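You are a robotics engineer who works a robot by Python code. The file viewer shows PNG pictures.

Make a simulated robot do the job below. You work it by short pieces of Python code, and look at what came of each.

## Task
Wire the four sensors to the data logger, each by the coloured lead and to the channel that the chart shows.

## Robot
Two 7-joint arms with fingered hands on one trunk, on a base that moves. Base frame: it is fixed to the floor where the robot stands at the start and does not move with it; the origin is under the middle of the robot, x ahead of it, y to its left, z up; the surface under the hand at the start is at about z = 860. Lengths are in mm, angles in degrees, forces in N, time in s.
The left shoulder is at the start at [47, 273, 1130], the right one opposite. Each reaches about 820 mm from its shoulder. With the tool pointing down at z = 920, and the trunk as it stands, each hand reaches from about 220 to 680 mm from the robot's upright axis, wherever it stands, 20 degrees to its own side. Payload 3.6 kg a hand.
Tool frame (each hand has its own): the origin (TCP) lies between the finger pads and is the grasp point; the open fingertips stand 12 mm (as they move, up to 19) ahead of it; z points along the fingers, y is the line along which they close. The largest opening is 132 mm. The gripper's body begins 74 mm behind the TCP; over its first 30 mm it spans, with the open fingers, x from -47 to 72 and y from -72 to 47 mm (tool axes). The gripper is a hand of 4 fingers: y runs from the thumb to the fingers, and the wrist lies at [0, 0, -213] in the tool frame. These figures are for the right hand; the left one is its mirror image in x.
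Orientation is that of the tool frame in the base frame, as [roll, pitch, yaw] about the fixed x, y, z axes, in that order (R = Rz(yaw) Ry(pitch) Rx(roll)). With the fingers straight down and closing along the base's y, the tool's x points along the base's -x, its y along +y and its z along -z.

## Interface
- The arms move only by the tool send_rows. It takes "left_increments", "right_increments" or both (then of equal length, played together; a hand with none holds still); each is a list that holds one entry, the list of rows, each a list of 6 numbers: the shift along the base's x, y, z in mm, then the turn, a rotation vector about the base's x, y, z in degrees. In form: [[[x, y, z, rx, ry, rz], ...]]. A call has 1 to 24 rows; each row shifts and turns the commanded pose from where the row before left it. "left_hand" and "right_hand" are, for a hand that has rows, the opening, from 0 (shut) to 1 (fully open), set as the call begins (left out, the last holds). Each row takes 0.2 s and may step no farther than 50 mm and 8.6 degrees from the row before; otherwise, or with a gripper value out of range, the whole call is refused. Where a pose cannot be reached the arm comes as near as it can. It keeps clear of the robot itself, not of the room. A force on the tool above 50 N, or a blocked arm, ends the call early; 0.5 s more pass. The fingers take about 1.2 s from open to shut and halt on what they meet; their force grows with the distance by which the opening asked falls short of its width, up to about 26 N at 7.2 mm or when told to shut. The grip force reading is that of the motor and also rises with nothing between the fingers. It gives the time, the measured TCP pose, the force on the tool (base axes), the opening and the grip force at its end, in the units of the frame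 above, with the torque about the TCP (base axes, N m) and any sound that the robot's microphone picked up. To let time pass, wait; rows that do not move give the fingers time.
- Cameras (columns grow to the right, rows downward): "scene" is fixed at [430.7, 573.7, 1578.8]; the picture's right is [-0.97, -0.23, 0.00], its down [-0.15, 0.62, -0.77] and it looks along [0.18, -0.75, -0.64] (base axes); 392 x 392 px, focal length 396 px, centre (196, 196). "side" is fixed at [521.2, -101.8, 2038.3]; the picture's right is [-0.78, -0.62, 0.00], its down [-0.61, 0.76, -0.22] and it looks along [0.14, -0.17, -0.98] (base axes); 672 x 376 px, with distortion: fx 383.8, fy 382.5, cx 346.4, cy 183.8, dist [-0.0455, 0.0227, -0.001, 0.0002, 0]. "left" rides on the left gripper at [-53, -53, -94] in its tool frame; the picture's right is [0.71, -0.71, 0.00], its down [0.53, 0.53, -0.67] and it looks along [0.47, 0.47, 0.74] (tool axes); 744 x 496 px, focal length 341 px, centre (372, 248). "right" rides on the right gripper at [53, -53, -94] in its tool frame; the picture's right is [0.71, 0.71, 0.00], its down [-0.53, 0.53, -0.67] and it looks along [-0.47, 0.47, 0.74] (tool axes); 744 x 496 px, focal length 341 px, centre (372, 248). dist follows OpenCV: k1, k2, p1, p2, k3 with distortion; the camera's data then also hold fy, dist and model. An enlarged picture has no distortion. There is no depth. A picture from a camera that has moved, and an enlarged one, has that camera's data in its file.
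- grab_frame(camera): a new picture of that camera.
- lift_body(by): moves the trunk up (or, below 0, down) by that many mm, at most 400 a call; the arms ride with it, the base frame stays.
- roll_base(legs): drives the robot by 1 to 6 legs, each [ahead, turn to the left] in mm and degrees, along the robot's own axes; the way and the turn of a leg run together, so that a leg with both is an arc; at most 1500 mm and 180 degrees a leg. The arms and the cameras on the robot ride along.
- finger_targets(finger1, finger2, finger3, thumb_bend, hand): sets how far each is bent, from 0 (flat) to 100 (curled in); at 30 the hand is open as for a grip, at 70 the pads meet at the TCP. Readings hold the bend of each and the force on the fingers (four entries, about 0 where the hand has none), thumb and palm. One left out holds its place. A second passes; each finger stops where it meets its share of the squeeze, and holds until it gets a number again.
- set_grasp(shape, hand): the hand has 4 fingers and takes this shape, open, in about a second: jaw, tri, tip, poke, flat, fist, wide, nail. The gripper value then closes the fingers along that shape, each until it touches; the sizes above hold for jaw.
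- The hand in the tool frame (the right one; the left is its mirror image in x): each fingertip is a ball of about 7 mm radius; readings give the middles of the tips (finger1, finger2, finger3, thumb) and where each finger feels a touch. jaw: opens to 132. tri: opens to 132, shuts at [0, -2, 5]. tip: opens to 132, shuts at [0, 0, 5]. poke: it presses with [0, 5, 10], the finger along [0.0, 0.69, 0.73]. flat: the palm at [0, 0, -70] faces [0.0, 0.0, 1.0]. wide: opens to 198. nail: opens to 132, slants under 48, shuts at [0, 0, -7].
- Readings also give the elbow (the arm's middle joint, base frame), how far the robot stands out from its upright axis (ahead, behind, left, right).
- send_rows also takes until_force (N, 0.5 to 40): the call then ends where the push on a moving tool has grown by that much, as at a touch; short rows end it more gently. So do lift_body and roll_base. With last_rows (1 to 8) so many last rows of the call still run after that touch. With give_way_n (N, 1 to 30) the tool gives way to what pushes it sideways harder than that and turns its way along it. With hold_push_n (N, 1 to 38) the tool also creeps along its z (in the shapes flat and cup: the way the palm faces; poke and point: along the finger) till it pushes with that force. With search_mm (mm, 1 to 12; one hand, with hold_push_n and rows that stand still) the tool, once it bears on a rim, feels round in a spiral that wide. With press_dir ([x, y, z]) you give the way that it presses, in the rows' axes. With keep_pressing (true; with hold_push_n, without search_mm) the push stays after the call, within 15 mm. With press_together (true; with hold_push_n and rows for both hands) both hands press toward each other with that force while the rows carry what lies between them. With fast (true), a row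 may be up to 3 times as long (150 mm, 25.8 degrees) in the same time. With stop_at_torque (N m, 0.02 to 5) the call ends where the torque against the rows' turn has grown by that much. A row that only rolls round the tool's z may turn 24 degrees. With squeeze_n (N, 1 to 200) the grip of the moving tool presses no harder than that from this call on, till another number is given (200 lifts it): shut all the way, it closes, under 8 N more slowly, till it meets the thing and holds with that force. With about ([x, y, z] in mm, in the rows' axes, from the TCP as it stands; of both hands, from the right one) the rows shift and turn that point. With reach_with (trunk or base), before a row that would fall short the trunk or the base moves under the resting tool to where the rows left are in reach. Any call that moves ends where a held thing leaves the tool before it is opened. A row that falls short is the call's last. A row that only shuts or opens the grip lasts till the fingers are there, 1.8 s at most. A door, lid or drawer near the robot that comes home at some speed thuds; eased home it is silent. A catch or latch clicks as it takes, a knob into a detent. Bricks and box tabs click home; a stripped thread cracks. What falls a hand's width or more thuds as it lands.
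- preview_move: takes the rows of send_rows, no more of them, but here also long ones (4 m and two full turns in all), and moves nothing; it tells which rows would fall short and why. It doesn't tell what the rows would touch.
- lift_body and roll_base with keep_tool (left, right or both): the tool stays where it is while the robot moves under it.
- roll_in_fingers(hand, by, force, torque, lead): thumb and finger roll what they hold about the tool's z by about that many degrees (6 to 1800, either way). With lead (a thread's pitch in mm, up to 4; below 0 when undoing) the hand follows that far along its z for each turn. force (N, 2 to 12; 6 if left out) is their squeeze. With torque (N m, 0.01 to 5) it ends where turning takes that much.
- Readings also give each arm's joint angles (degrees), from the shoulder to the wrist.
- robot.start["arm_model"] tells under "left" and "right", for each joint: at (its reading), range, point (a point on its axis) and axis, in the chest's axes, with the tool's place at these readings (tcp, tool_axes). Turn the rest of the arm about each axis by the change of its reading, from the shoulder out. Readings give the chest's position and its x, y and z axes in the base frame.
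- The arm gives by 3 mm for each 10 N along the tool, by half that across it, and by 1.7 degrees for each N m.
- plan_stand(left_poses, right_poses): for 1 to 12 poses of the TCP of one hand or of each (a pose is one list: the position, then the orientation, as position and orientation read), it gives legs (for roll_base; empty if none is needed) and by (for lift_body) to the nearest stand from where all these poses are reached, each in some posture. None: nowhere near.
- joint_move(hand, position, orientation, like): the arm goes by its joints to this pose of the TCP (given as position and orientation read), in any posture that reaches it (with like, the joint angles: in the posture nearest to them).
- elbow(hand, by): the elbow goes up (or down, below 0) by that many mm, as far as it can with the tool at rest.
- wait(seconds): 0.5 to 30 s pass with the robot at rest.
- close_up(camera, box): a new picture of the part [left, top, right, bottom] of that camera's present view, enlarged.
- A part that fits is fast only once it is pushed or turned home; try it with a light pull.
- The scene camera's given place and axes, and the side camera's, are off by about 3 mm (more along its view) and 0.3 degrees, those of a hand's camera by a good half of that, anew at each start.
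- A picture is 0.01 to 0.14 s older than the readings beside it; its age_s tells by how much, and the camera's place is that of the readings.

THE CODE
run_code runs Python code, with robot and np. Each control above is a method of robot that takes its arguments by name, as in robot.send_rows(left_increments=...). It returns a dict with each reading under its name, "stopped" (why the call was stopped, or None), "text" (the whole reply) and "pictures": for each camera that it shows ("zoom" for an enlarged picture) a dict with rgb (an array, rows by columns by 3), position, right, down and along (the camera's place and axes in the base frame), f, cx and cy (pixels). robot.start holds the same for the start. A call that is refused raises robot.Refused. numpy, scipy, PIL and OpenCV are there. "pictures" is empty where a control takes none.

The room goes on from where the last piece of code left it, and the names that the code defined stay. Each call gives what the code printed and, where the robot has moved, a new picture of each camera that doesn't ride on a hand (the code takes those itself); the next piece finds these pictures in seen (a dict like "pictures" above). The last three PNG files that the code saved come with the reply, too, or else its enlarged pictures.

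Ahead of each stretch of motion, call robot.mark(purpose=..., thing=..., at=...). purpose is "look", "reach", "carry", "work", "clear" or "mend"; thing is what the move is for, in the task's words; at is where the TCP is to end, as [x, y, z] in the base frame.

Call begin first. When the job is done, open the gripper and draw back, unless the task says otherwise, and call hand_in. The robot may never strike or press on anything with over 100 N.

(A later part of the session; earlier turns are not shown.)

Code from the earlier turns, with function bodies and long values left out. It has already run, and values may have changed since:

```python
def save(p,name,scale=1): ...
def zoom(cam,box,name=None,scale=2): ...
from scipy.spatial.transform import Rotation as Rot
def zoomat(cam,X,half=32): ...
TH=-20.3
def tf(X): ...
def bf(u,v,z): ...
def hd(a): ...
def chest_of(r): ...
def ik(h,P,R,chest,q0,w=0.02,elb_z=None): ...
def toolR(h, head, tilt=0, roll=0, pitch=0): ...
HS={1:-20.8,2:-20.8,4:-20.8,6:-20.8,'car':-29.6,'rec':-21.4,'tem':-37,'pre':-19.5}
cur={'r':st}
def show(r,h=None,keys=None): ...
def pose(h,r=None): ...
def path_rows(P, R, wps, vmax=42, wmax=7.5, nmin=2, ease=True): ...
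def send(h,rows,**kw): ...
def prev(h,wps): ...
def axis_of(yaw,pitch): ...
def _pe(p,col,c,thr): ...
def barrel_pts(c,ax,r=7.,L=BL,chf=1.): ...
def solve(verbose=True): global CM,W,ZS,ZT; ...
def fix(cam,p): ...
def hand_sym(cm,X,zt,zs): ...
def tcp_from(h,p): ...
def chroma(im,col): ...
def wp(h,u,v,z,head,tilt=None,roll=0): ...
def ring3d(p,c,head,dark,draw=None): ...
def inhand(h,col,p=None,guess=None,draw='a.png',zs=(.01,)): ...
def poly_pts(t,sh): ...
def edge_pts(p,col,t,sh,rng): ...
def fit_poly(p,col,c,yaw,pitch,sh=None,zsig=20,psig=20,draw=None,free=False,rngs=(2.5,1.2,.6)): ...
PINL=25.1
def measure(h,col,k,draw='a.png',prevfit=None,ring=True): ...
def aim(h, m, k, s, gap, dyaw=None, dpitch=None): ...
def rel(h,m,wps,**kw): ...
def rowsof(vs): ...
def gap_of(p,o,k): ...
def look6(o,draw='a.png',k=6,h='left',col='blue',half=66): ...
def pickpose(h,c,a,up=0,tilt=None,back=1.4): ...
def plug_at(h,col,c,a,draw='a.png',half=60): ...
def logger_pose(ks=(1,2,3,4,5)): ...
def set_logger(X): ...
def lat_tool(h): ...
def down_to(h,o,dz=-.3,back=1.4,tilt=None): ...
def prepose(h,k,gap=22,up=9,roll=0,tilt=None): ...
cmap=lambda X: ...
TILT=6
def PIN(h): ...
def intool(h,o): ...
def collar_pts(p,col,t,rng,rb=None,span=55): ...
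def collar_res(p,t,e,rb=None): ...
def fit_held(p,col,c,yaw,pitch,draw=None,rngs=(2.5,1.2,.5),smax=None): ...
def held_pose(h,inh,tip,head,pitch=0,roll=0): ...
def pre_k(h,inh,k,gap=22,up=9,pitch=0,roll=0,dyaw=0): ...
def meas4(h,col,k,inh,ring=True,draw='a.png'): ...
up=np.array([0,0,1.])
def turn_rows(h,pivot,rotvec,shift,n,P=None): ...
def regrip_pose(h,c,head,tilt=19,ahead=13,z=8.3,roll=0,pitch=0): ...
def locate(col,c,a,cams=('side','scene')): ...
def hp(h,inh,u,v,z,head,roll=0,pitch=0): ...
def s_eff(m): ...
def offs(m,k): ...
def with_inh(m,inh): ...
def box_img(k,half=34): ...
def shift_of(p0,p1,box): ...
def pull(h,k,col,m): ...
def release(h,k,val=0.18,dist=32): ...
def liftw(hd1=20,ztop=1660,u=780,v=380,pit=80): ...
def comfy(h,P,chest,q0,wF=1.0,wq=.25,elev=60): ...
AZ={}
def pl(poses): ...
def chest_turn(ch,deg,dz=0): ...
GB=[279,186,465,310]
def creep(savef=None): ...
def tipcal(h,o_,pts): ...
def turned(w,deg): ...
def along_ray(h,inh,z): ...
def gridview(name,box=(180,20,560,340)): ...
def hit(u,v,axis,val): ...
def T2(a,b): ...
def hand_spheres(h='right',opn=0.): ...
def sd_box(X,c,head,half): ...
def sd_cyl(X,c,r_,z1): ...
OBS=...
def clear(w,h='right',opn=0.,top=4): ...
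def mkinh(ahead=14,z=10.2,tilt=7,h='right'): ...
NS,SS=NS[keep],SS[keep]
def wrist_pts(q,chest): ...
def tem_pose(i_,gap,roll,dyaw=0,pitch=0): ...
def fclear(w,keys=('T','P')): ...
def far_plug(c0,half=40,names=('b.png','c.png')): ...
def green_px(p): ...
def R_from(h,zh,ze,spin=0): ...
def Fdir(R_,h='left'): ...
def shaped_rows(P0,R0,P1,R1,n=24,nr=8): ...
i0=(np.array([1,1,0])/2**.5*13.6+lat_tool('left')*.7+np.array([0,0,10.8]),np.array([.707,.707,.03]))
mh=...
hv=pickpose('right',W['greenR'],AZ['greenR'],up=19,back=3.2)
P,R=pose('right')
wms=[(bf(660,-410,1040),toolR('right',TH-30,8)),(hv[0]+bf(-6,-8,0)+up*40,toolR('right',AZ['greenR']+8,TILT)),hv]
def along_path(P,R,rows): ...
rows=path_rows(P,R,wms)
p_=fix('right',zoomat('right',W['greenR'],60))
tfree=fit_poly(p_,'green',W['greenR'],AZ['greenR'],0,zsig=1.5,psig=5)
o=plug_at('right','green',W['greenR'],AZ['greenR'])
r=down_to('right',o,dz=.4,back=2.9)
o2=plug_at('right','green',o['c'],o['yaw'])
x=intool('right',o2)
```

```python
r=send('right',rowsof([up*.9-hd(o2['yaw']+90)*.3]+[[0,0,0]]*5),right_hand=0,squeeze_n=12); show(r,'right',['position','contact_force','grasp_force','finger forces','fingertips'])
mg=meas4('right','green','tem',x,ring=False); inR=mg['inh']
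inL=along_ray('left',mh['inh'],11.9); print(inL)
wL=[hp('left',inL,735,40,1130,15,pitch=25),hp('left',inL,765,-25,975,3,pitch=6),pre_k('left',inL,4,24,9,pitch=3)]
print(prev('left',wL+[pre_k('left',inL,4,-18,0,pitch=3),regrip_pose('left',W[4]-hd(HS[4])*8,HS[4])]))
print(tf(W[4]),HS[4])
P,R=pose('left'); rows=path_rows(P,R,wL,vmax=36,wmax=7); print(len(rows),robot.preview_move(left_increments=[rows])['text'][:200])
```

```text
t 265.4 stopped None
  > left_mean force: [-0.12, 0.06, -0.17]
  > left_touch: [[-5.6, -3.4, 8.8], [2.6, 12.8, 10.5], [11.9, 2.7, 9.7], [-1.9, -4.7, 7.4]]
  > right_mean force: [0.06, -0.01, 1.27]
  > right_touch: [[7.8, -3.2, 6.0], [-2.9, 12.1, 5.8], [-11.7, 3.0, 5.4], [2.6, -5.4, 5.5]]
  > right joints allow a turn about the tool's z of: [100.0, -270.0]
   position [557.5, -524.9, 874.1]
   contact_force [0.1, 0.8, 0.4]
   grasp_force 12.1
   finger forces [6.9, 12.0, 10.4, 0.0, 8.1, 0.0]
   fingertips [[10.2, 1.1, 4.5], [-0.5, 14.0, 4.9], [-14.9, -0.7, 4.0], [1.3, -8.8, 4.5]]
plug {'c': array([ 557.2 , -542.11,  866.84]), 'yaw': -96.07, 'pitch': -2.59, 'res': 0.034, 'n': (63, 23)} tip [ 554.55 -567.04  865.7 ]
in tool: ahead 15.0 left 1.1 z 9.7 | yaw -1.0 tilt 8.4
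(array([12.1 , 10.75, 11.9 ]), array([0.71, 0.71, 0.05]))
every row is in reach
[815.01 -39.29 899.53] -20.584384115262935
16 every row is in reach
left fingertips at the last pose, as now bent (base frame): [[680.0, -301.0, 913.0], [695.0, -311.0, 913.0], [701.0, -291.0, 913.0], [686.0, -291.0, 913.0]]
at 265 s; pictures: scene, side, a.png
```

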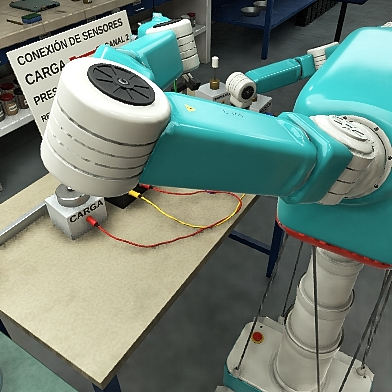

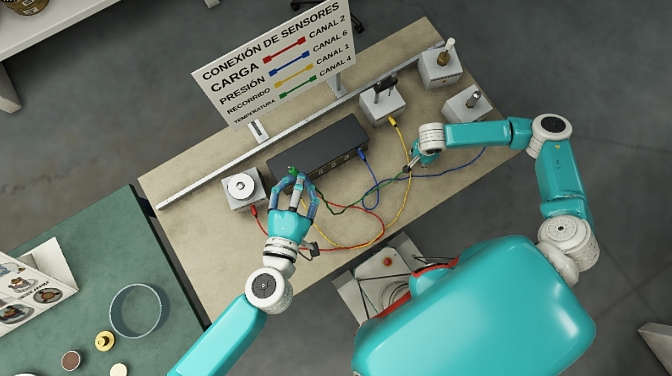

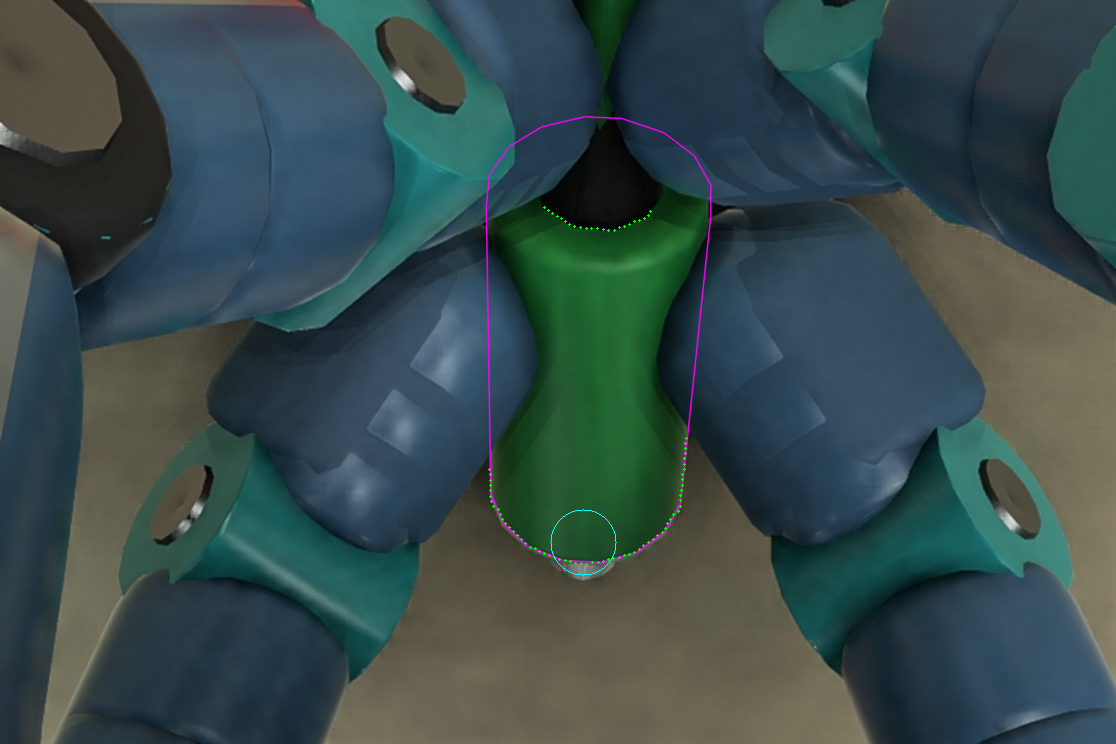

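```python
ch=chest_of(cur['r']); qR=np.array(cur['r']['right_joint angles'])
def tem_pose(i_,gap,roll,dyaw=0,pitch=0,upo=0,lefto=0):
    return held_pose('right',i_,W['tem']-hd(HS['tem'])*gap+up*upo+hd(HS['tem']+90)*lefto,HS['tem']+dyaw,pitch,roll)
def allclear(w,q0=(69,44,-85,59,58,-93,7),pr=True):
    X=w[0]+SS[:,:3]@w[1].T; o={n:round(float((OBS[n](X)-SS[:,3]).min()),1) for n in('T','P','Ppost','Tpost','Rpost','R')}
    qq,e=ik('right',w[0],w[1],ch,q0); Xw,r_=wrist_pts(qq,ch); o['wristRpost']=round(float(OBS['Rpost'](Xw).min()-r_)); o['q']=qq.round().astype(int).tolist()
    return o
iT=along_ray('right',inR,10.2); print(iT)
for roll in(34,38,42):
  for g,pit,dy,uo,lo_ in((14,-9,0,22,16),(3,-9,0,0,0),(3,-6,0,0,0),(1.5,-6,0,0,0),(0,-6,0,0,0),(-2,-4,0,0,0),(-3.5,-2,0,0,0),(-5,-1,0,0,0),(-9.5,0,0,0,0),(-9.5,2,0,0,0)):
    a=allclear(tem_pose(iT,g,roll,dy,pit,uo,lo_)); print(roll,(g,pit,dy,uo,lo_),a['T'],a['P'],'posts',a['Ppost'],a['Tpost'],a['Rpost'],'wrist',a['wristRpost'],a['q'])
```

```text
(array([-10.11,  11.74,  10.2 ]), array([-0.71,  0.69,  0.15]))
34 (14, -9, 0, 22, 16) 20.6 2.7 posts 32.5 43.7 30.3 wrist 30 [69, 48, -81, 63, 67, -96, 0]
34 (3, -9, 0, 0, 0) 7.9 -0.6 posts 30.1 31.7 42.6 wrist 21 [67, 46, -81, 57, 66, -92, -4]
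34 (3, -6, 0, 0, 0) 9.1 -3.7 posts 27.7 34.4 44.8 wrist 30 [67, 47, -82, 61, 64, -91, 0]
34 (1.5, -6, 0, 0, 0) 7.6 -2.4 posts 28.9 33.0 44.5 wrist 28 [67, 47, -82, 60, 64, -91, 0]
34 (0, -6, 0, 0, 0) 6.1 -1.0 posts 30.2 31.5 44.0 wrist 27 [67, 47, -82, 60, 64, -91, -1]
34 (-2, -4, 0, 0, 0) 4.9 -1.4 posts 30.4 31.3 44.8 wrist 31 [66, 48, -82, 61, 63, -90, 2]
34 (-3.5, -2, 0, 0, 0) 4.0 -2.2 posts 30.2 31.6 45.7 wrist 34 [66, 48, -82, 63, 62, -89, 4]
34 (-5, -1, 0, 0, 0) 2.9 -2.7 posts 30.8 31.0 46.0 wrist 34 [66, 48, -83, 63, 61, -89, 5]
34 (-9.5, 0, 0, 0, 0) -1.3 -1.1 posts 34.0 27.4 45.4 wrist 33 [66, 48, -83, 63, 61, -88, 5]
34 (-9.5, 2, 0, 0, 0) -0.6 -3.6 posts 32.7 29.2 46.9 wrist 36 [66, 49, -83, 65, 59, -87, 8]
38 (14, -9, 0, 22, 16) 21.3 3.2 posts 35.0 44.5 22.2 wrist 20 [69, 45, -83, 61, 65, -98, 0]
38 (3, -9, 0, 0, 0) 8.0 0.2 posts 31.8 31.6 34.1 wrist 15 [68, 44, -83, 55, 64, -94, -4]
38 (3, -6, 0, 0, 0) 9.5 -2.9 posts 29.5 34.4 35.7 wrist 20 [67, 45, -84, 59, 63, -93, 0]
38 (1.5, -6, 0, 0, 0) 8.0 -1.6 posts 30.7 32.9 35.3 wrist 19 [67, 45, -84, 58, 63, -93, 0]
38 (0, -6, 0, 0, 0) 6.5 -0.2 posts 32.0 31.4 35.0 wrist 18 [67, 45, -84, 57, 63, -93, 0]
38 (-2, -4, 0, 0, 0) 5.1 -0.6 posts 32.1 31.2 35.6 wrist 19 [67, 45, -84, 59, 61, -92, 2]
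38 (-3.5, -2, 0, 0, 0) 4.2 -1.3 posts 31.9 31.6 36.6 wrist 22 [67, 46, -84, 61, 60, -91, 4]
38 (-5, -1, 0, 0, 0) 2.9 -1.9 posts 32.5 31.0 36.9 wrist 23 [67, 46, -84, 61, 60, -91, 5]
38 (-9.5, 0, 0, 0, 0) -1.3 -0.2 posts 35.6 27.4 36.2 wrist 21 [67, 45, -84, 60, 59, -90, 5]
38 (-9.5, 2, 0, 0, 0) -0.8 -2.7 posts 34.3 29.2 37.7 wrist 26 [66, 46, -85, 62, 58, -89, 8]
42 (14, -9, 0, 22, 16) 22.1 3.0 posts 37.5 45.4 15.5 wrist 9 [70, 43, -85, 59, 64, -100, -1]
42 (3, -9, 0, 0, 0) 8.0 0.9 posts 33.7 31.8 25.6 wrist 4 [68, 41, -85, 53, 62, -96, -4]
42 (3, -6, 0, 0, 0) 9.8 -2.2 posts 31.4 34.5 27.4 wrist 10 [68, 43, -85, 56, 61, -95, 0]
42 (1.5, -6, 0, 0, 0) 8.3 -0.8 posts 32.6 33.0 26.9 wrist 8 [68, 42, -85, 56, 61, -95, 0]
42 (0, -6, 0, 0, 0) 6.8 0.6 posts 33.8 31.5 26.5 wrist 7 [68, 42, -85, 55, 61, -95, -1]
42 (-2, -4, 0, 0, 0) 5.3 0.2 posts 34.0 31.4 27.2 wrist 10 [68, 43, -86, 56, 60, -94, 2]
42 (-3.5, -2, 0, 0, 0) 4.3 -0.7 posts 33.8 31.7 28.3 wrist 14 [67, 43, -86, 58, 59, -93, 4]
42 (-5, -1, 0, 0, 0) 3.0 -1.3 posts 34.3 31.1 28.6 wrist 16 [67, 43, -86, 58, 58, -93, 5]
42 (-9.5, 0, 0, 0, 0) -1.3 0.6 posts 37.3 27.5 27.7 wrist 14 [67, 43, -86, 57, 58, -92, 5]
42 (-9.5, 2, 0, 0, 0) -0.9 -1.8 posts 36.1 29.3 29.5 wrist 15 [67, 43, -87, 59, 56, -92, 8]
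at 265 s; pictures: none, as the robot has not moved
```

```python
def resample(P,R,wps,n):
    for vm in np.arange(45,3,-.25):
        rows=path_rows(P,R,wps,vmax=vm,wmax=7.5*vm/45 if vm<45 else 7.5)
        if len(rows)>=n: break
    assert len(rows)==n,len(rows); return rows
PL,RL=pose('left'); PR,RR=pose('right')
rowsL=path_rows(PL,RL,wL,vmax=34,wmax=7)
wR=[hp('right',iT,724,-352,890,-73),hp('right',iT,812,-418,915,-55,roll=15)]
rowsR=resample(PR,RR,wR,len(rowsL)); print(len(rowsL),[clear(w,top=1)[0] for w in along_path(PR,RR,rowsR)][2::3], allclear(wR[-1]))
t=robot.preview_move(left_increments=[rowsL],right_increments=[rowsR])['text'].split('\n')[0]; print(t[:300])
if 'every row' in t:
    k=4; f,l=hd(HS[k]),hd(HS[k]+90)
    robot.mark(purpose='carry',thing='green lead to channel 4 and the TEMPERATURA sensor',at=[float(x) for x in pre_k('left',inL,4,0,0)[0]])
    r=robot.send_rows(left_increments=[rowsL],right_increments=[rowsR]); show(r,'left',['position','orientation','contact_force','finger forces','joint angles']); print(r['right_position'],r['right_finger forces'])
    save(zoom('side',[240,40,560,300]),'b.png',2)
    m=meas4('left','green',k,inL); offs(m,k); offs(with_inh(m,inL),k)
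```

```text
16 [(25.2, 'table', 'f1'), (35.2, 'table', 'f1'), (42.6, 'table', 'f1'), (39.4, 'P', 'f3'), (25.6, 'P', 'f3')] {'T': 73.0, 'P': 23.6, 'Ppost': 59.8, 'Tpost': 123.4, 'Rpost': 53.0, 'R': 52.4, 'wristRpost': 59, 'q': [62, 53, -70, 80, 74, -93, 51]}
every row is in reach
t 269.0 stopped None
  > left_touch: [[-5.2, -2.8, 8.7], [3.0, 14.0, 9.7], [12.3, 2.6, 9.7], [-2.0, -4.2, 6.8]]
  > right_touch: [[6.6, -2.1, 4.2], [-2.8, 12.5, 5.6], [-11.8, 3.3, 7.1], [2.5, -5.9, 5.9]]
  > left joints allow a turn about the tool's z of: [20.0, -330.0]
  > right joints allow a turn about the tool's z of: [130.0, -220.0]
   position [687.5, -296.1, 919.0]
   orientation [176.1, -4.3, 24.7]
   contact_force [1.7, -0.4, -0.2]
   finger forces [9.5, 13.3, 14.2, 0.0, 7.7, 0.0]
   joint angles [92.8, 12.7, -102.3, 73.0, -86.1, 60.7, -150.3]
[606.8, -633.8, 923.4] [7.4, 11.9, 11.1, 0.0, 8.5, 0.0]
plug {'c': array([ 703.39, -301.51,  911.02]), 'yaw': -20.37, 'pitch': 4.21, 'res': 0.01, 'n': (47, 0)} tip [ 726.85 -310.23  912.86]
in tool: ahead 15.3 left 0.8 z 11.2 | yaw 0.0 tilt 1.9
socket by size [ 748.14 -317.95  902.45] ahead 22.65 left 0.26 up -10.41
socket on plane [ 750.99 -318.99  900.38] ahead 25.67 left 0.29 up -12.48
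ring r (np.float64(9.18107941888711), 0.06430232501392297)
to go: ahead 21.99 left 0.25 up -9.96
to go: ahead 21.06 left 0.14 up -8.94
at 269 s; pictures: scene, side, b.png, a.png, c.png
```

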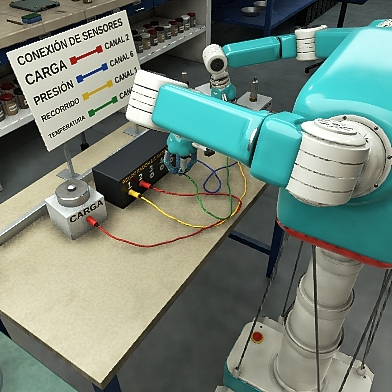

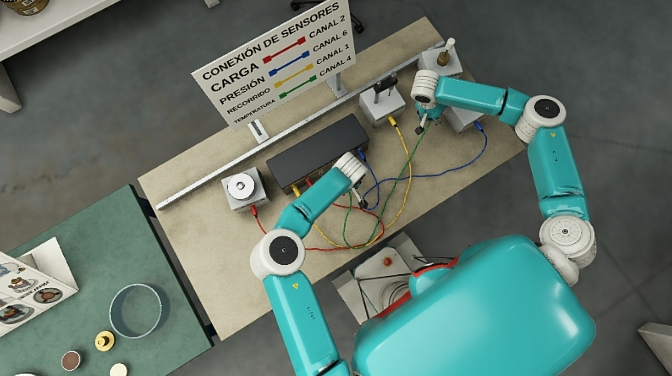

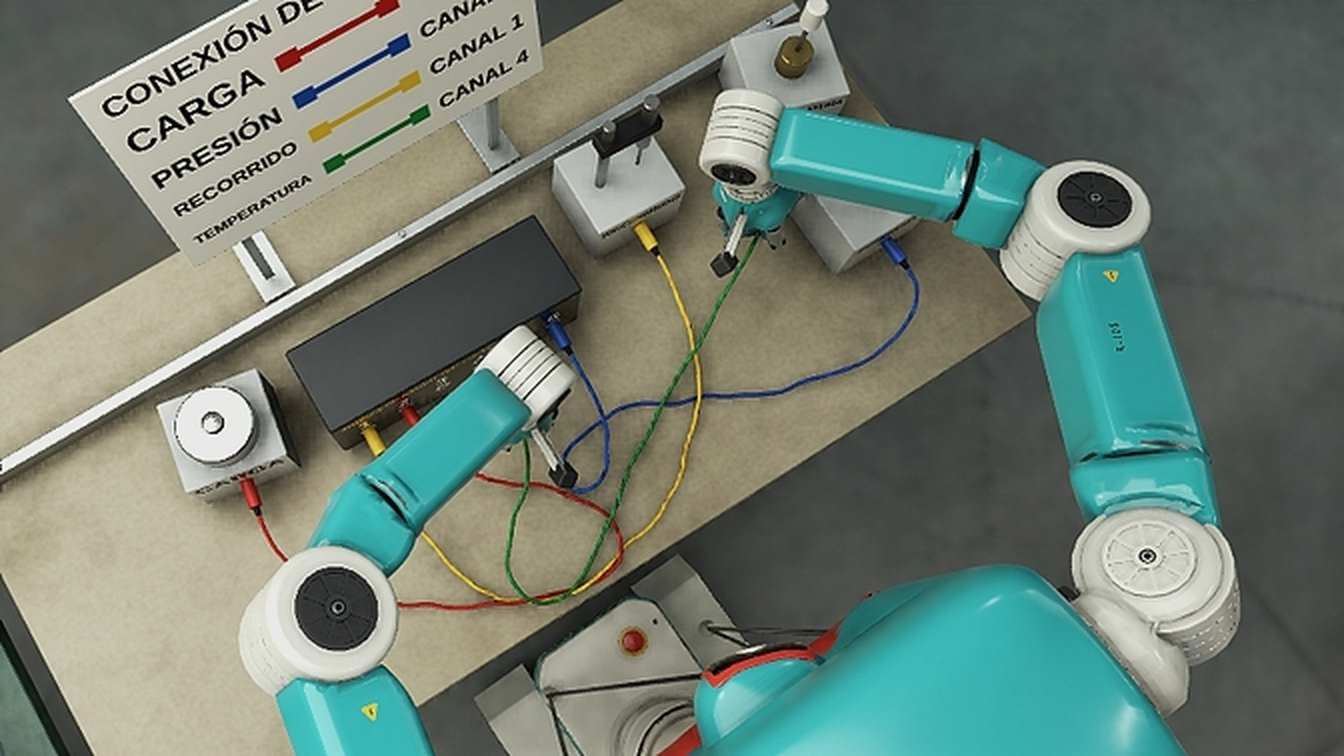

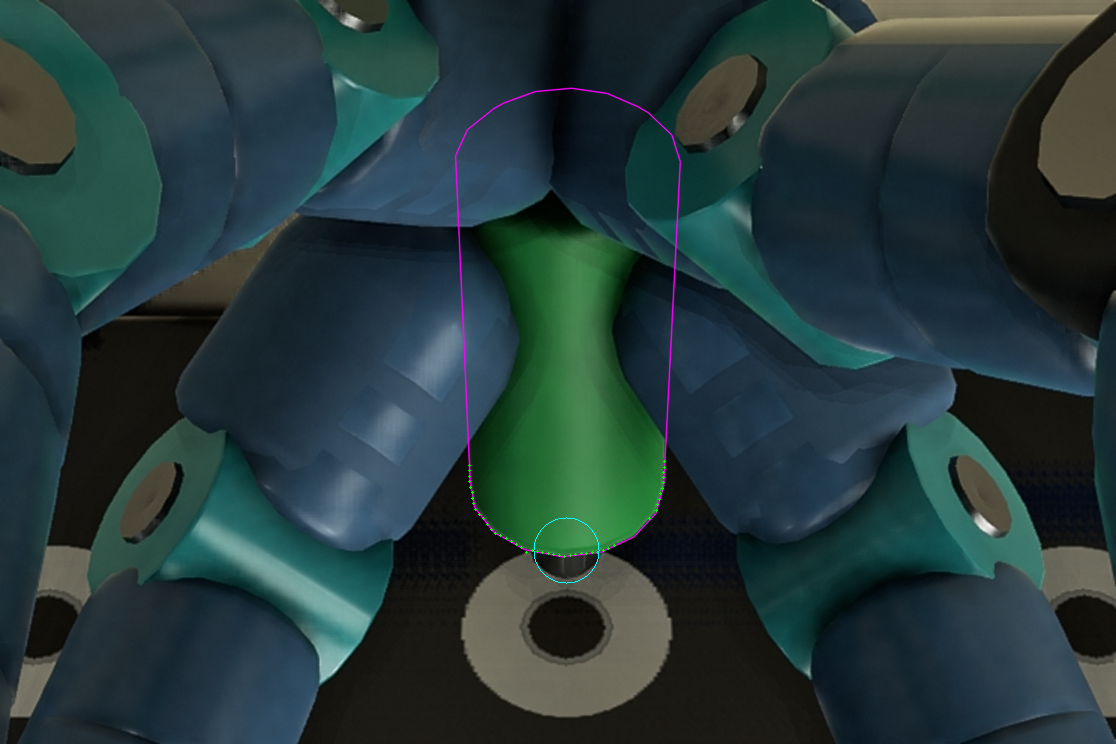

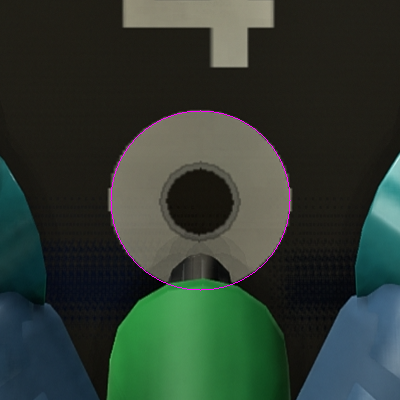

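```python
a_=m['inh'][1].copy(); a_[2]=np.sin(np.radians(2.8)); a_/=np.linalg.norm(a_)
fr=m['inh'][0]+m['inh'][1]*15; inL=(fr-a_*15,a_); m=with_inh(m,inL); offs(m,k); print(m['pitch'])
tg=aim('left',m,k,s_eff(m),4,dpitch=2.3-m['pitch'])
r=rel('left',m,[tg],vmax=8); show(r,'left',['position','orientation','contact_force','finger forces'])
m2=meas4('left','green',k,inL); offs(m2,k); v=offs(with_inh(m2,inL),k); print('vs first',(s_eff(m)-with_inh(m2,inL)['tip'])@np.array([f,l,up]).T)
```

```text
to go: ahead 21.98 left 0.25 up -9.79
3.262559504112018
t 270.0 stopped None
  > left_touch: [[-6.0, -2.9, 8.9], [3.1, 12.9, 9.9], [12.0, 3.2, 10.2], [-1.4, -4.5, 7.3]]
  > right_touch: [[7.1, -3.6, 4.8], [-2.3, 11.9, 5.7], [-11.6, 3.0, 7.1], [1.8, -5.7, 5.3]]
  > left joints allow a turn about the tool's z of: [10.0, -330.0]
   position [703.9, -303.2, 907.6]
   orientation [176.8, -3.4, 24.3]
   contact_force [-0.2, 0.7, -0.6]
   finger forces [9.6, 13.3, 14.2, 0.1, 7.7, 0.0]
plug {'c': array([ 719.95, -308.59,  899.28]), 'yaw': -20.83, 'pitch': 5.45, 'res': 0.021, 'n': (49, 0)} tip [ 743.3  -317.47  901.66]
in tool: ahead 15.3 left 0.8 z 11.7 | yaw -0.0 tilt -0.6
socket by size [ 748.35 -318.91  901.28] ahead 5.23 left 0.43 up -0.38
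socket on plane [ 750.69 -319.78  899.47] ahead 7.73 left 0.44 up -2.19
ring r (np.float64(9.169776697492807), 0.030101704771479554)
to go: ahead 4.59 left 0.42 up 0.09
to go: ahead 4.49 left 0.39 up 0.83
vs first [3.95 1.22 1.99]
at 270 s; pictures: scene, side, a.png, c.png
```

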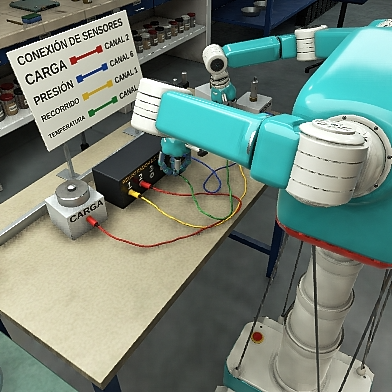

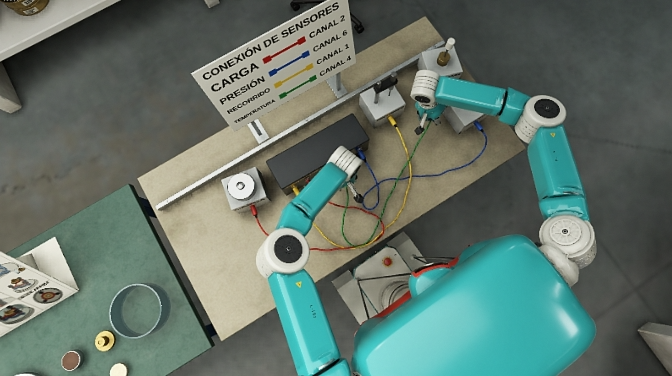

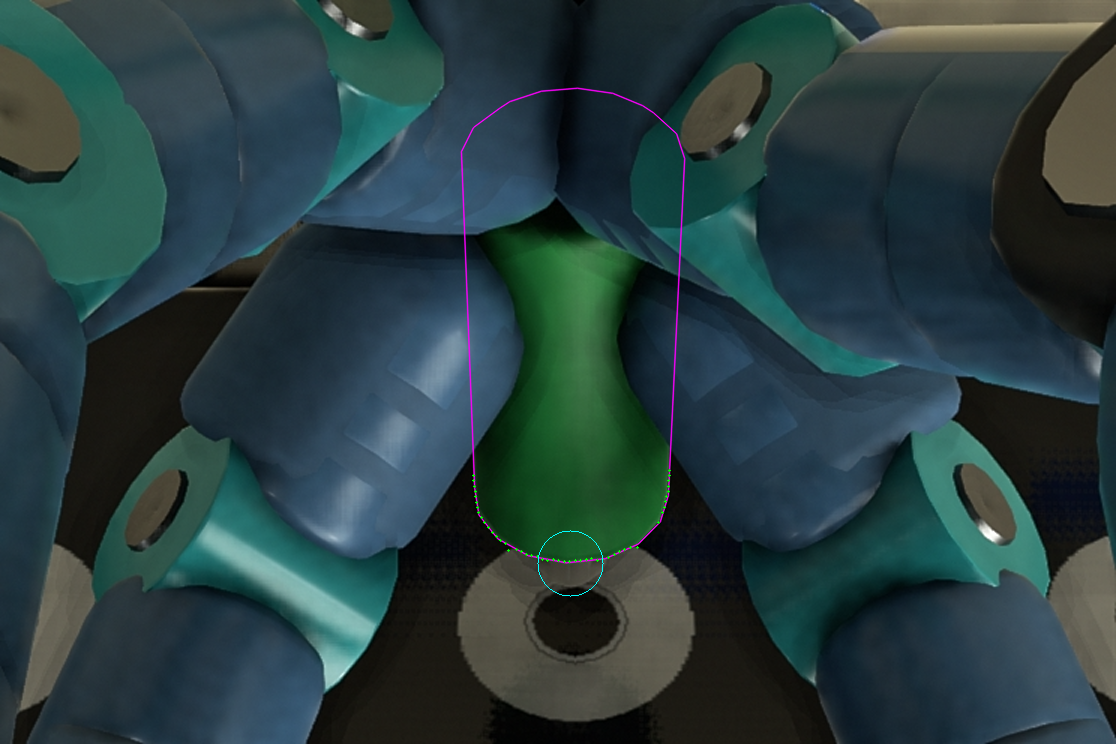

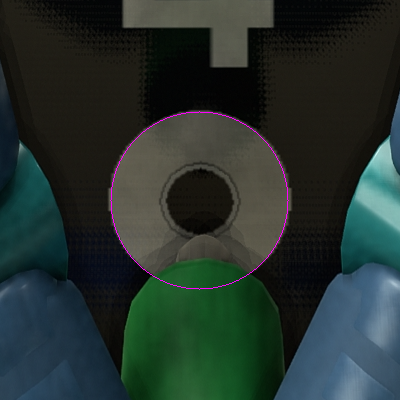

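```python
robot.mark(purpose='work',thing='green plug into channel 4',at=[float(x) for x in pose('left')[0]+f*14])
r=send('left',rowsof([l*.4+up*1.2+f*.6]+[f*1.6]*10),until_force=7.5); show(r,'left',['position','orientation','contact_force','torque','finger forces'])
F=np.array(r['left_contact_force']); print('along',F@f,'left',F@l,'up',F[2])
m3=meas4('left','green',k,inL); offs(with_inh(m3,inL),k); print(gap_of(m3['pf'],with_inh(m3,inL),k),gap_of(m3['pf'],m3,k))
save(zoomat('scene',W[4]-f*20,24),'b.png',2)
```

```text
t 272.5 stopped stopped in row 10 (left hand): the force on the tool changed by as much as was asked; the commanded pose now lies on the row's line, as far along as the tool got
  > left_touch: [[-6.1, -2.8, 8.7], [3.0, 13.8, 9.9], [12.4, 3.1, 9.7], [-2.4, -3.9, 8.2]]
  > right_touch: [[7.4, -3.7, 5.1], [-2.5, 12.2, 5.5], [-11.9, 2.8, 6.5], [2.5, -6.3, 6.2]]
  > left joints allow a turn about the tool's z of: [10.0, -340.0]
  > stopped in row 10 (left hand): the force on the tool changed by as much as was asked; the commanded pose now lies on the row's line, as far along as the tool got
   position [715.2, -305.6, 908.5]
   orientation [176.7, -3.5, 24.5]
   contact_force [-0.2, 0.5, 0.2]
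   torque [0.02, 0.01, 0.06]
   finger forces [10.6, 13.3, 15.4, 0.0, 8.4, 0.1]
along -0.3630243357942883 left 0.39776039473672564 up 0.2
plug {'c': array([ 730.62, -310.91,  900.94]), 'yaw': -20.16, 'pitch': 0.86, 'res': 0.013, 'n': (50, 0)} tip [ 754.18 -319.56  901.32]
in tool: ahead 15.1 left 0.9 z 11.4 | yaw 0.4 tilt 4.2
socket by size [ 748.37 -317.37  902.1 ] ahead -6.21 left 0.01 up 0.78
socket on plane [ 751.2  -318.41  899.69] ahead -3.19 left 0.04 up -1.63
ring r (np.float64(9.235292994013992), 0.028438267778462034)
to go: ahead -7.00 left 0.30 up 0.20
(3.05, 1.02) (4.45, 1.14)
at 273 s; pictures: scene, side, a.png, c.png, b.png
```

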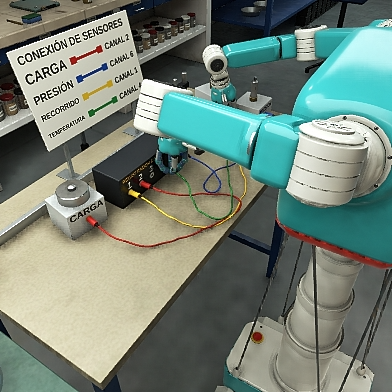

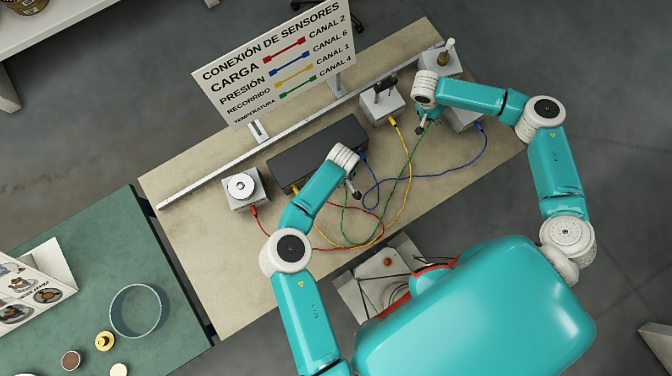

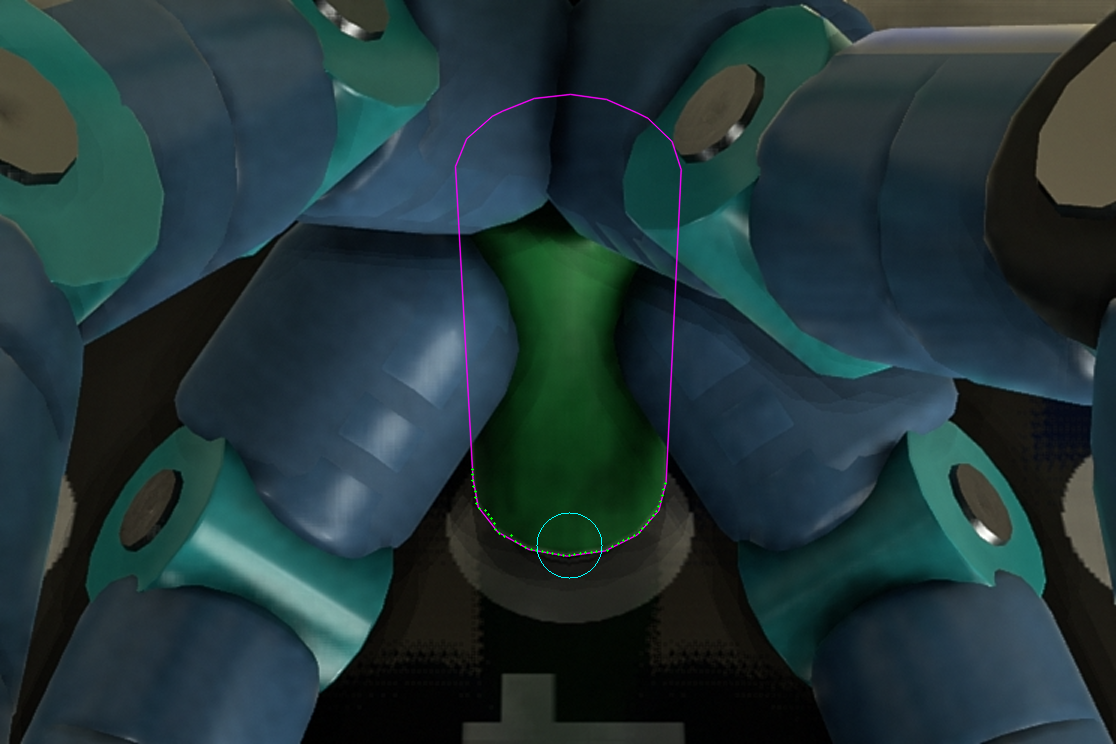

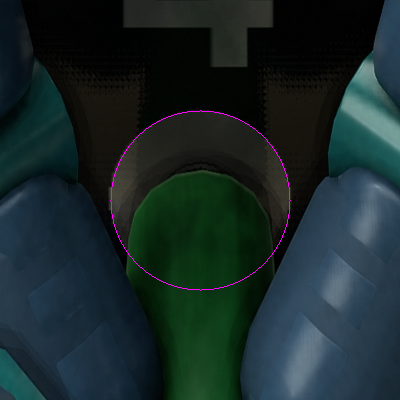

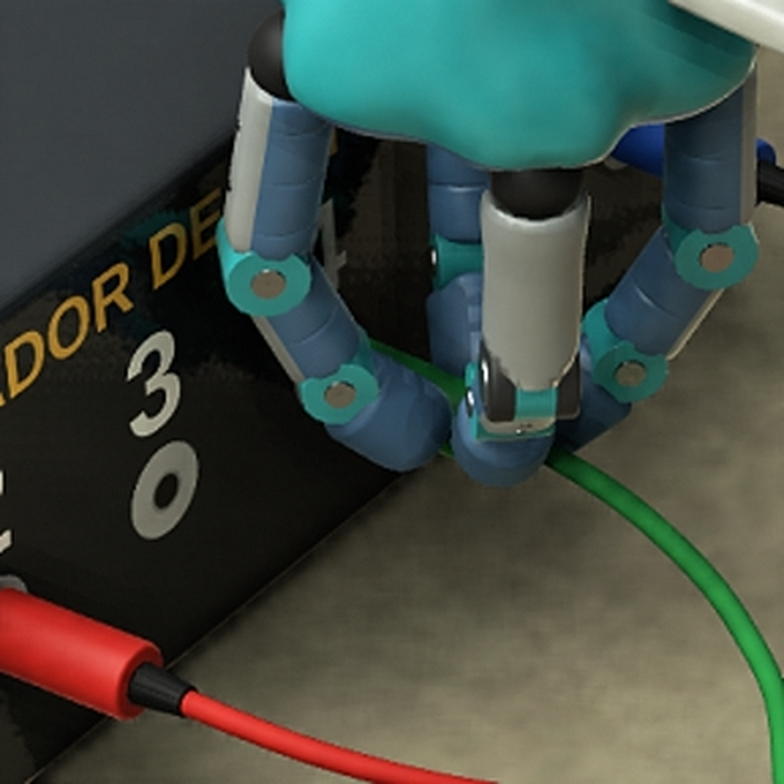

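```python
c=m3['tip']-f*PINL; c[2]=m3['c'][2]-.8
tg=regrip_pose('left',c,HS[k],tilt=18,ahead=13.5,z=8.6); print(tg[0]-m3['P'])
P,R=m3['P'],m3['R']; rv=np.degrees(Rot.from_matrix(tg[1]@R.T).as_rotvec()); d=tg[0]-P
rows=[[float(x) for x in [*(d*b-f*e),*(rv*a)]] for a,b,e in((.35,.1,1.2),(.3,.35,0),(.25,.4,-.6),(.1,.15,-.6))]
r=send('left',rows,left_hand=0.145); show(r,'left',['position','orientation','contact_force','finger forces','fingertips'])
m7=meas4('left','green',k,(tg[1].T@(c-tg[0]),tg[1].T@axis_of(HS[k],2)),ring=False); print(gap_of(m7['pf'],m7,k))
```

```text
[ 0.52 -0.21 -6.83]
t 273.6 stopped None
  > right_touch: [[7.2, -3.5, 4.4], [-2.6, 12.1, 5.8], [-12.4, 2.2, 7.4], [1.3, -5.4, 6.1]]
  > left joints allow a turn about the tool's z of: [30.0, -340.0]
   position [714.7, -307.6, 902.8]
   orientation [167.6, -12.4, 25.8]
   contact_force [-0.3, -0.6, 0.1]
   finger forces [0.1, 0.0, 0.0, 0.0, 0.0, 0.0]
   fingertips [[-22.0, -0.1, 5.0], [0.0, 21.4, 5.2], [21.4, -0.8, 5.9], [-0.4, -20.9, 5.0]]
plug {'c': array([ 729.38, -310.55,  899.89]), 'yaw': -20.26, 'pitch': 2.52, 'res': 0.023, 'n': (79, 23)} tip [ 752.9  -319.23  900.99]
in tool: ahead 14.0 left 1.4 z 9.8 | yaw 0.4 tilt 15.2
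(5.05, 1.34)
at 274 s; pictures: scene, side, a.png
```

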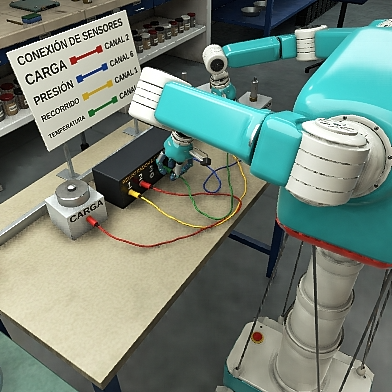

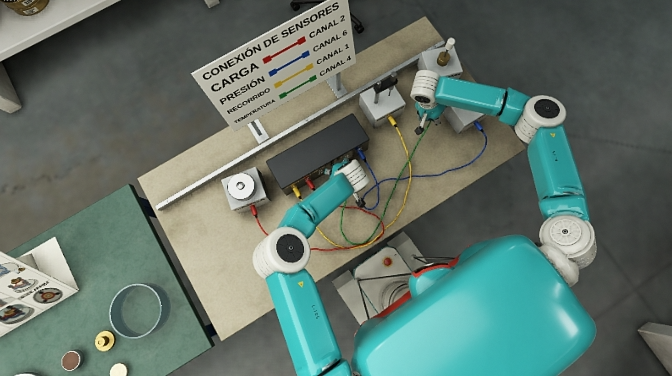

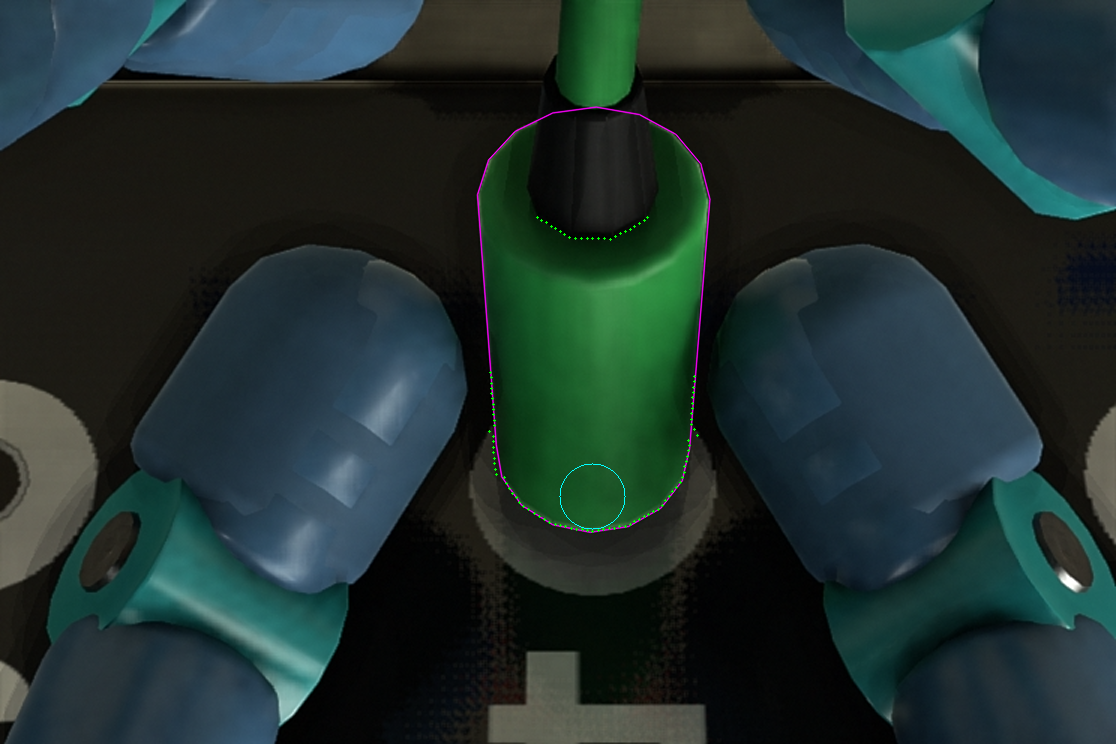

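```python
r=send('left',rowsof([-up*1.0+l*.3,[0,0,0],[0,0,0],[0,0,0]]),left_hand=0,squeeze_n=12); show(r,'left',['position','contact_force','finger forces'])
m8=meas4('left','green',k,m7['inh'],ring=False); g8=gap_of(m8['pf'],m8,k); print(g8)
if abs(m8['pitch'])<2.2 and g8[0]<6:
    r=send('left',rowsof([f*1.5]*10),until_force=14); show(r,'left',['position','contact_force','torque','finger forces'])
    F=np.array(r['left_contact_force']); print('along',F@f,'left',F@l,'up',F[2])
    m9=meas4('left','green',k,m8['inh'],ring=False); print(gap_of(m9['pf'],m9,k))
```

```text
t 275.0 stopped None
  > left_mean force: [0.11, 0.38, 0.64]
  > left_touch: [[-7.1, -2.8, 5.2], [2.8, 12.7, 6.4], [12.7, 3.3, 6.0], [-3.1, -8.0, 5.3]]
  > right_mean force: [0.08, 0.13, -0.42]
  > right_touch: [[6.6, -2.2, 4.8], [-3.5, 11.7, 5.7], [-12.2, 2.7, 6.5], [1.9, -6.2, 6.2]]
  > left joints allow a turn about the tool's z of: [30.0, -340.0]
   position [713.4, -305.4, 901.7]
   contact_force [-1.4, 0.2, 0.3]
   finger forces [5.2, 7.7, 6.9, 0.0, 6.0, 0.0]
plug {'c': array([ 730.75, -311.39,  897.24]), 'yaw': -20.21, 'pitch': 4.57, 'res': 0.02, 'n': (57, 23)} tip [ 754.23 -320.03  899.24]
in tool: ahead 15.5 left 1.1 z 10.4 | yaw 0.2 tilt 13.0
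(5.25, 1.32)
at 275 s; pictures: scene, side, a.png
```

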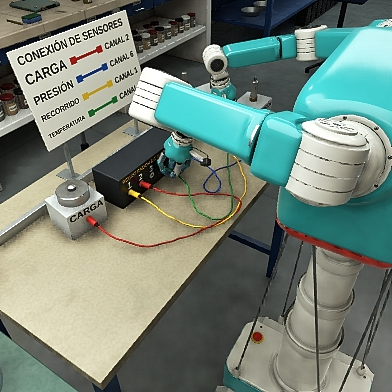

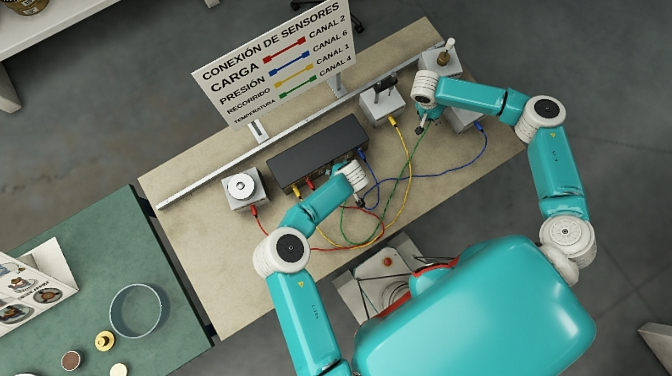

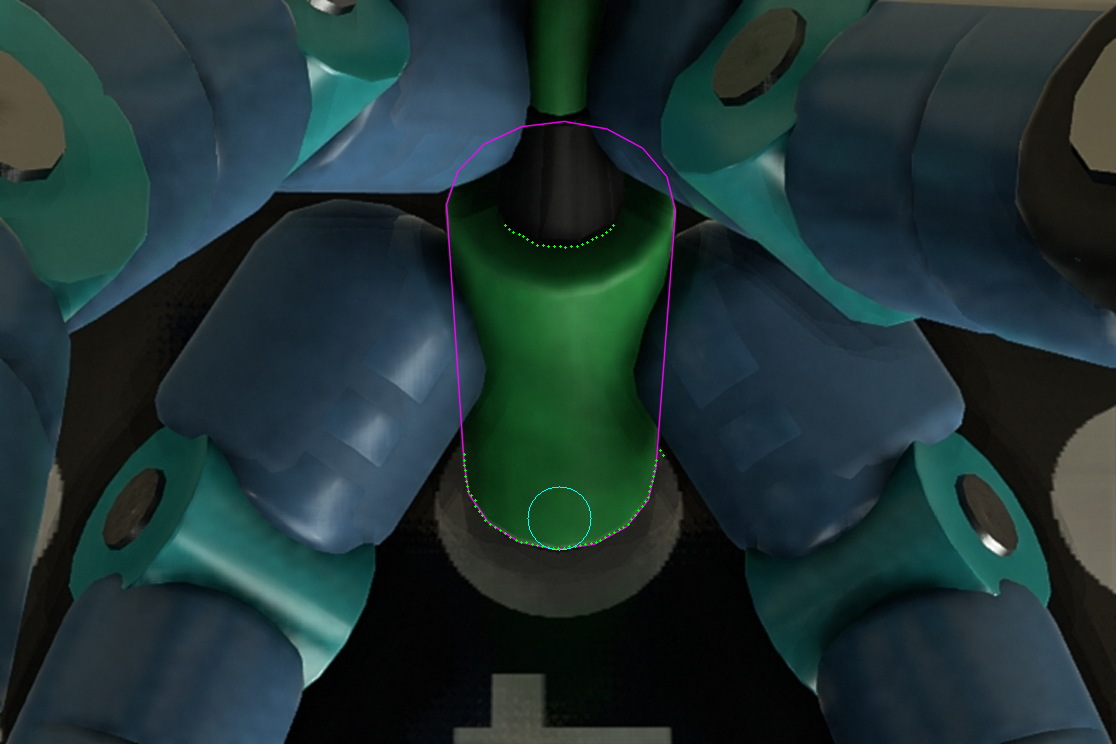

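```python
P,R=pose('left'); piv=P+R@(m8['inh'][0]+m8['inh'][1]*22)
rows=turn_rows('left',piv,l*2.5,up*.9+f*1.0,2)+rowsof([f*1.5]*10)
r=send('left',rows,until_force=14); show(r,'left',['position','contact_force','torque','finger forces'])
F=np.array(r['left_contact_force']); print('along',F@f,'left',F@l,'up',F[2])
m9=meas4('left','green',k,m8['inh'],ring=False); print(gap_of(m9['pf'],m9,k))
```

```text
t 277.9 stopped stopped in row 12 (left hand): the force on the tool changed by as much as was asked; the commanded pose now lies on the row's line, as far along as the tool got
  > left_touch: [[-5.5, -1.8, 3.8], [1.9, 12.3, 5.6], [12.2, 1.7, 4.9], [-1.6, -5.5, 2.9]]
  > right_touch: [[7.0, -3.2, 4.9], [-3.0, 11.7, 6.7], [-12.3, 2.6, 7.5], [1.8, -6.4, 5.5]]
  > left joints allow a turn about the tool's z of: [20.0, -320.0]
  > heard: snap
  > stopped in row 12 (left hand): the force on the tool changed by as much as was asked; the commanded pose now lies on the row's line, as far along as the tool got
   position [720.2, -308.1, 904.3]
   contact_force [-3.9, 1.5, 0.6]
   torque [-0.03, -0.12, -0.02]
   finger forces [9.1, 17.4, 16.8, 0.1, 10.6, 0.0]
along -4.17838581062365 left 0.03304568926418866 up 0.6
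plug {'c': array([ 734.23, -313.73,  900.74]), 'yaw': -20.24, 'pitch': -2.16, 'res': 0.014, 'n': (51, 23)} tip [ 757.76 -322.41  899.79]
in tool: ahead 13.4 left 1.1 z 8.2 | yaw 0.3 tilt 16.9
(-0.6, 1.13)
at 278 s; pictures: scene, side, a.png
```

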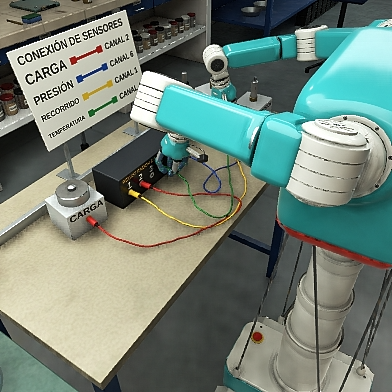

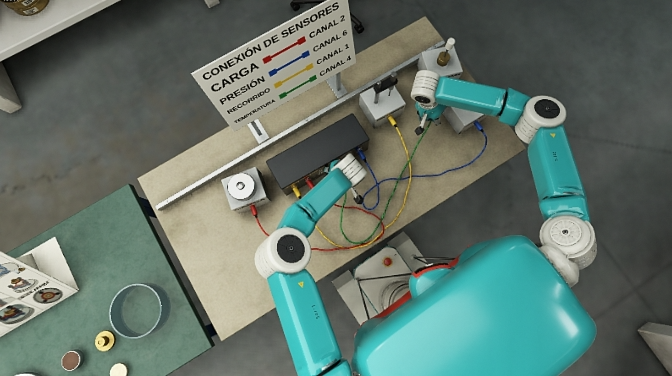

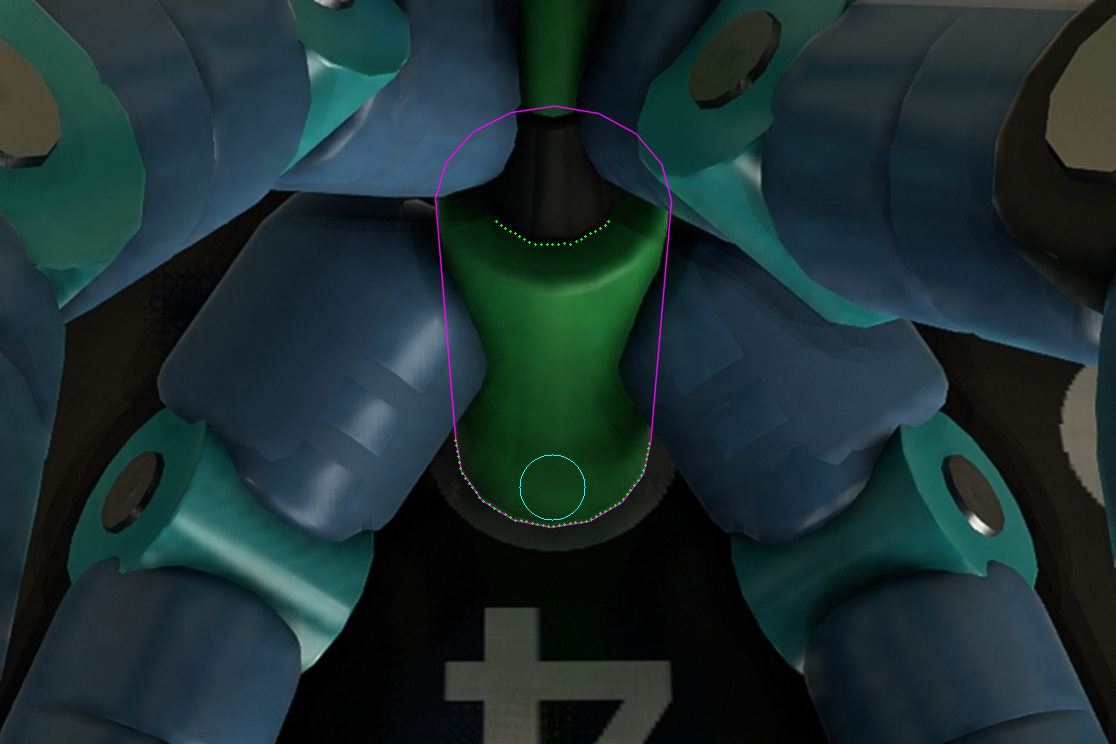

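```python
F=np.array(cur['r']['left_contact_force']); d=(max(-F@f,0)+3)*.6
robot.mark(purpose='work',thing='light pull on the green plug in channel 4',at=[float(x) for x in pose('left')[0]-f*2])
r=send('left',rowsof([-f*d/3,-f*d/3,-f*d/3,[0,0,0],[0,0,0]])); show(r,'left',['position','finger forces']); print('pull',np.array(r['left_mean force'])@f)
m10=meas4('left','green',k,m9['inh'],ring=False); print(gap_of(m10['pf'],m10,k))
P,R=pose('left'); restL=[wp('left',720,20,1030,10,10),wp('left',640,230,1130,35,6)]
print(prev('left',[(P-R[:,2]*32-f*7,R)]+restL))
```

```text
t 279.4 stopped None
  > left_mean force: [2.52, -2.29, 0.09]
  > left_touch: [[-6.4, -2.1, 2.9], [1.8, 12.0, 5.4], [12.0, 1.5, 4.8], [-1.3, -6.2, 3.0]]
  > right_mean force: [-0.26, 0.43, -0.25]
  > right_touch: [[7.2, -3.3, 5.0], [-3.0, 12.4, 5.8], [-11.7, 2.9, 6.6], [2.0, -5.5, 5.7]]
  > left joints allow a turn about the tool's z of: [20.0, -320.0]
   position [719.7, -307.6, 904.7]
   finger forces [9.6, 16.0, 13.6, 0.1, 11.0, 0.0]
pull 3.1642447113918464
plug {'c': array([ 733.02, -312.97,  901.58]), 'yaw': -20.84, 'pitch': -2.85, 'res': 0.01, 'n': (50, 23)} tip [ 756.45 -321.89  900.33]
in tool: ahead 13.6 left 0.9 z 8.5 | yaw -0.1 tilt 18.5
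(-0.7, 1.17)
every row is in reach
at 279 s; pictures: scene, side, a.png
```

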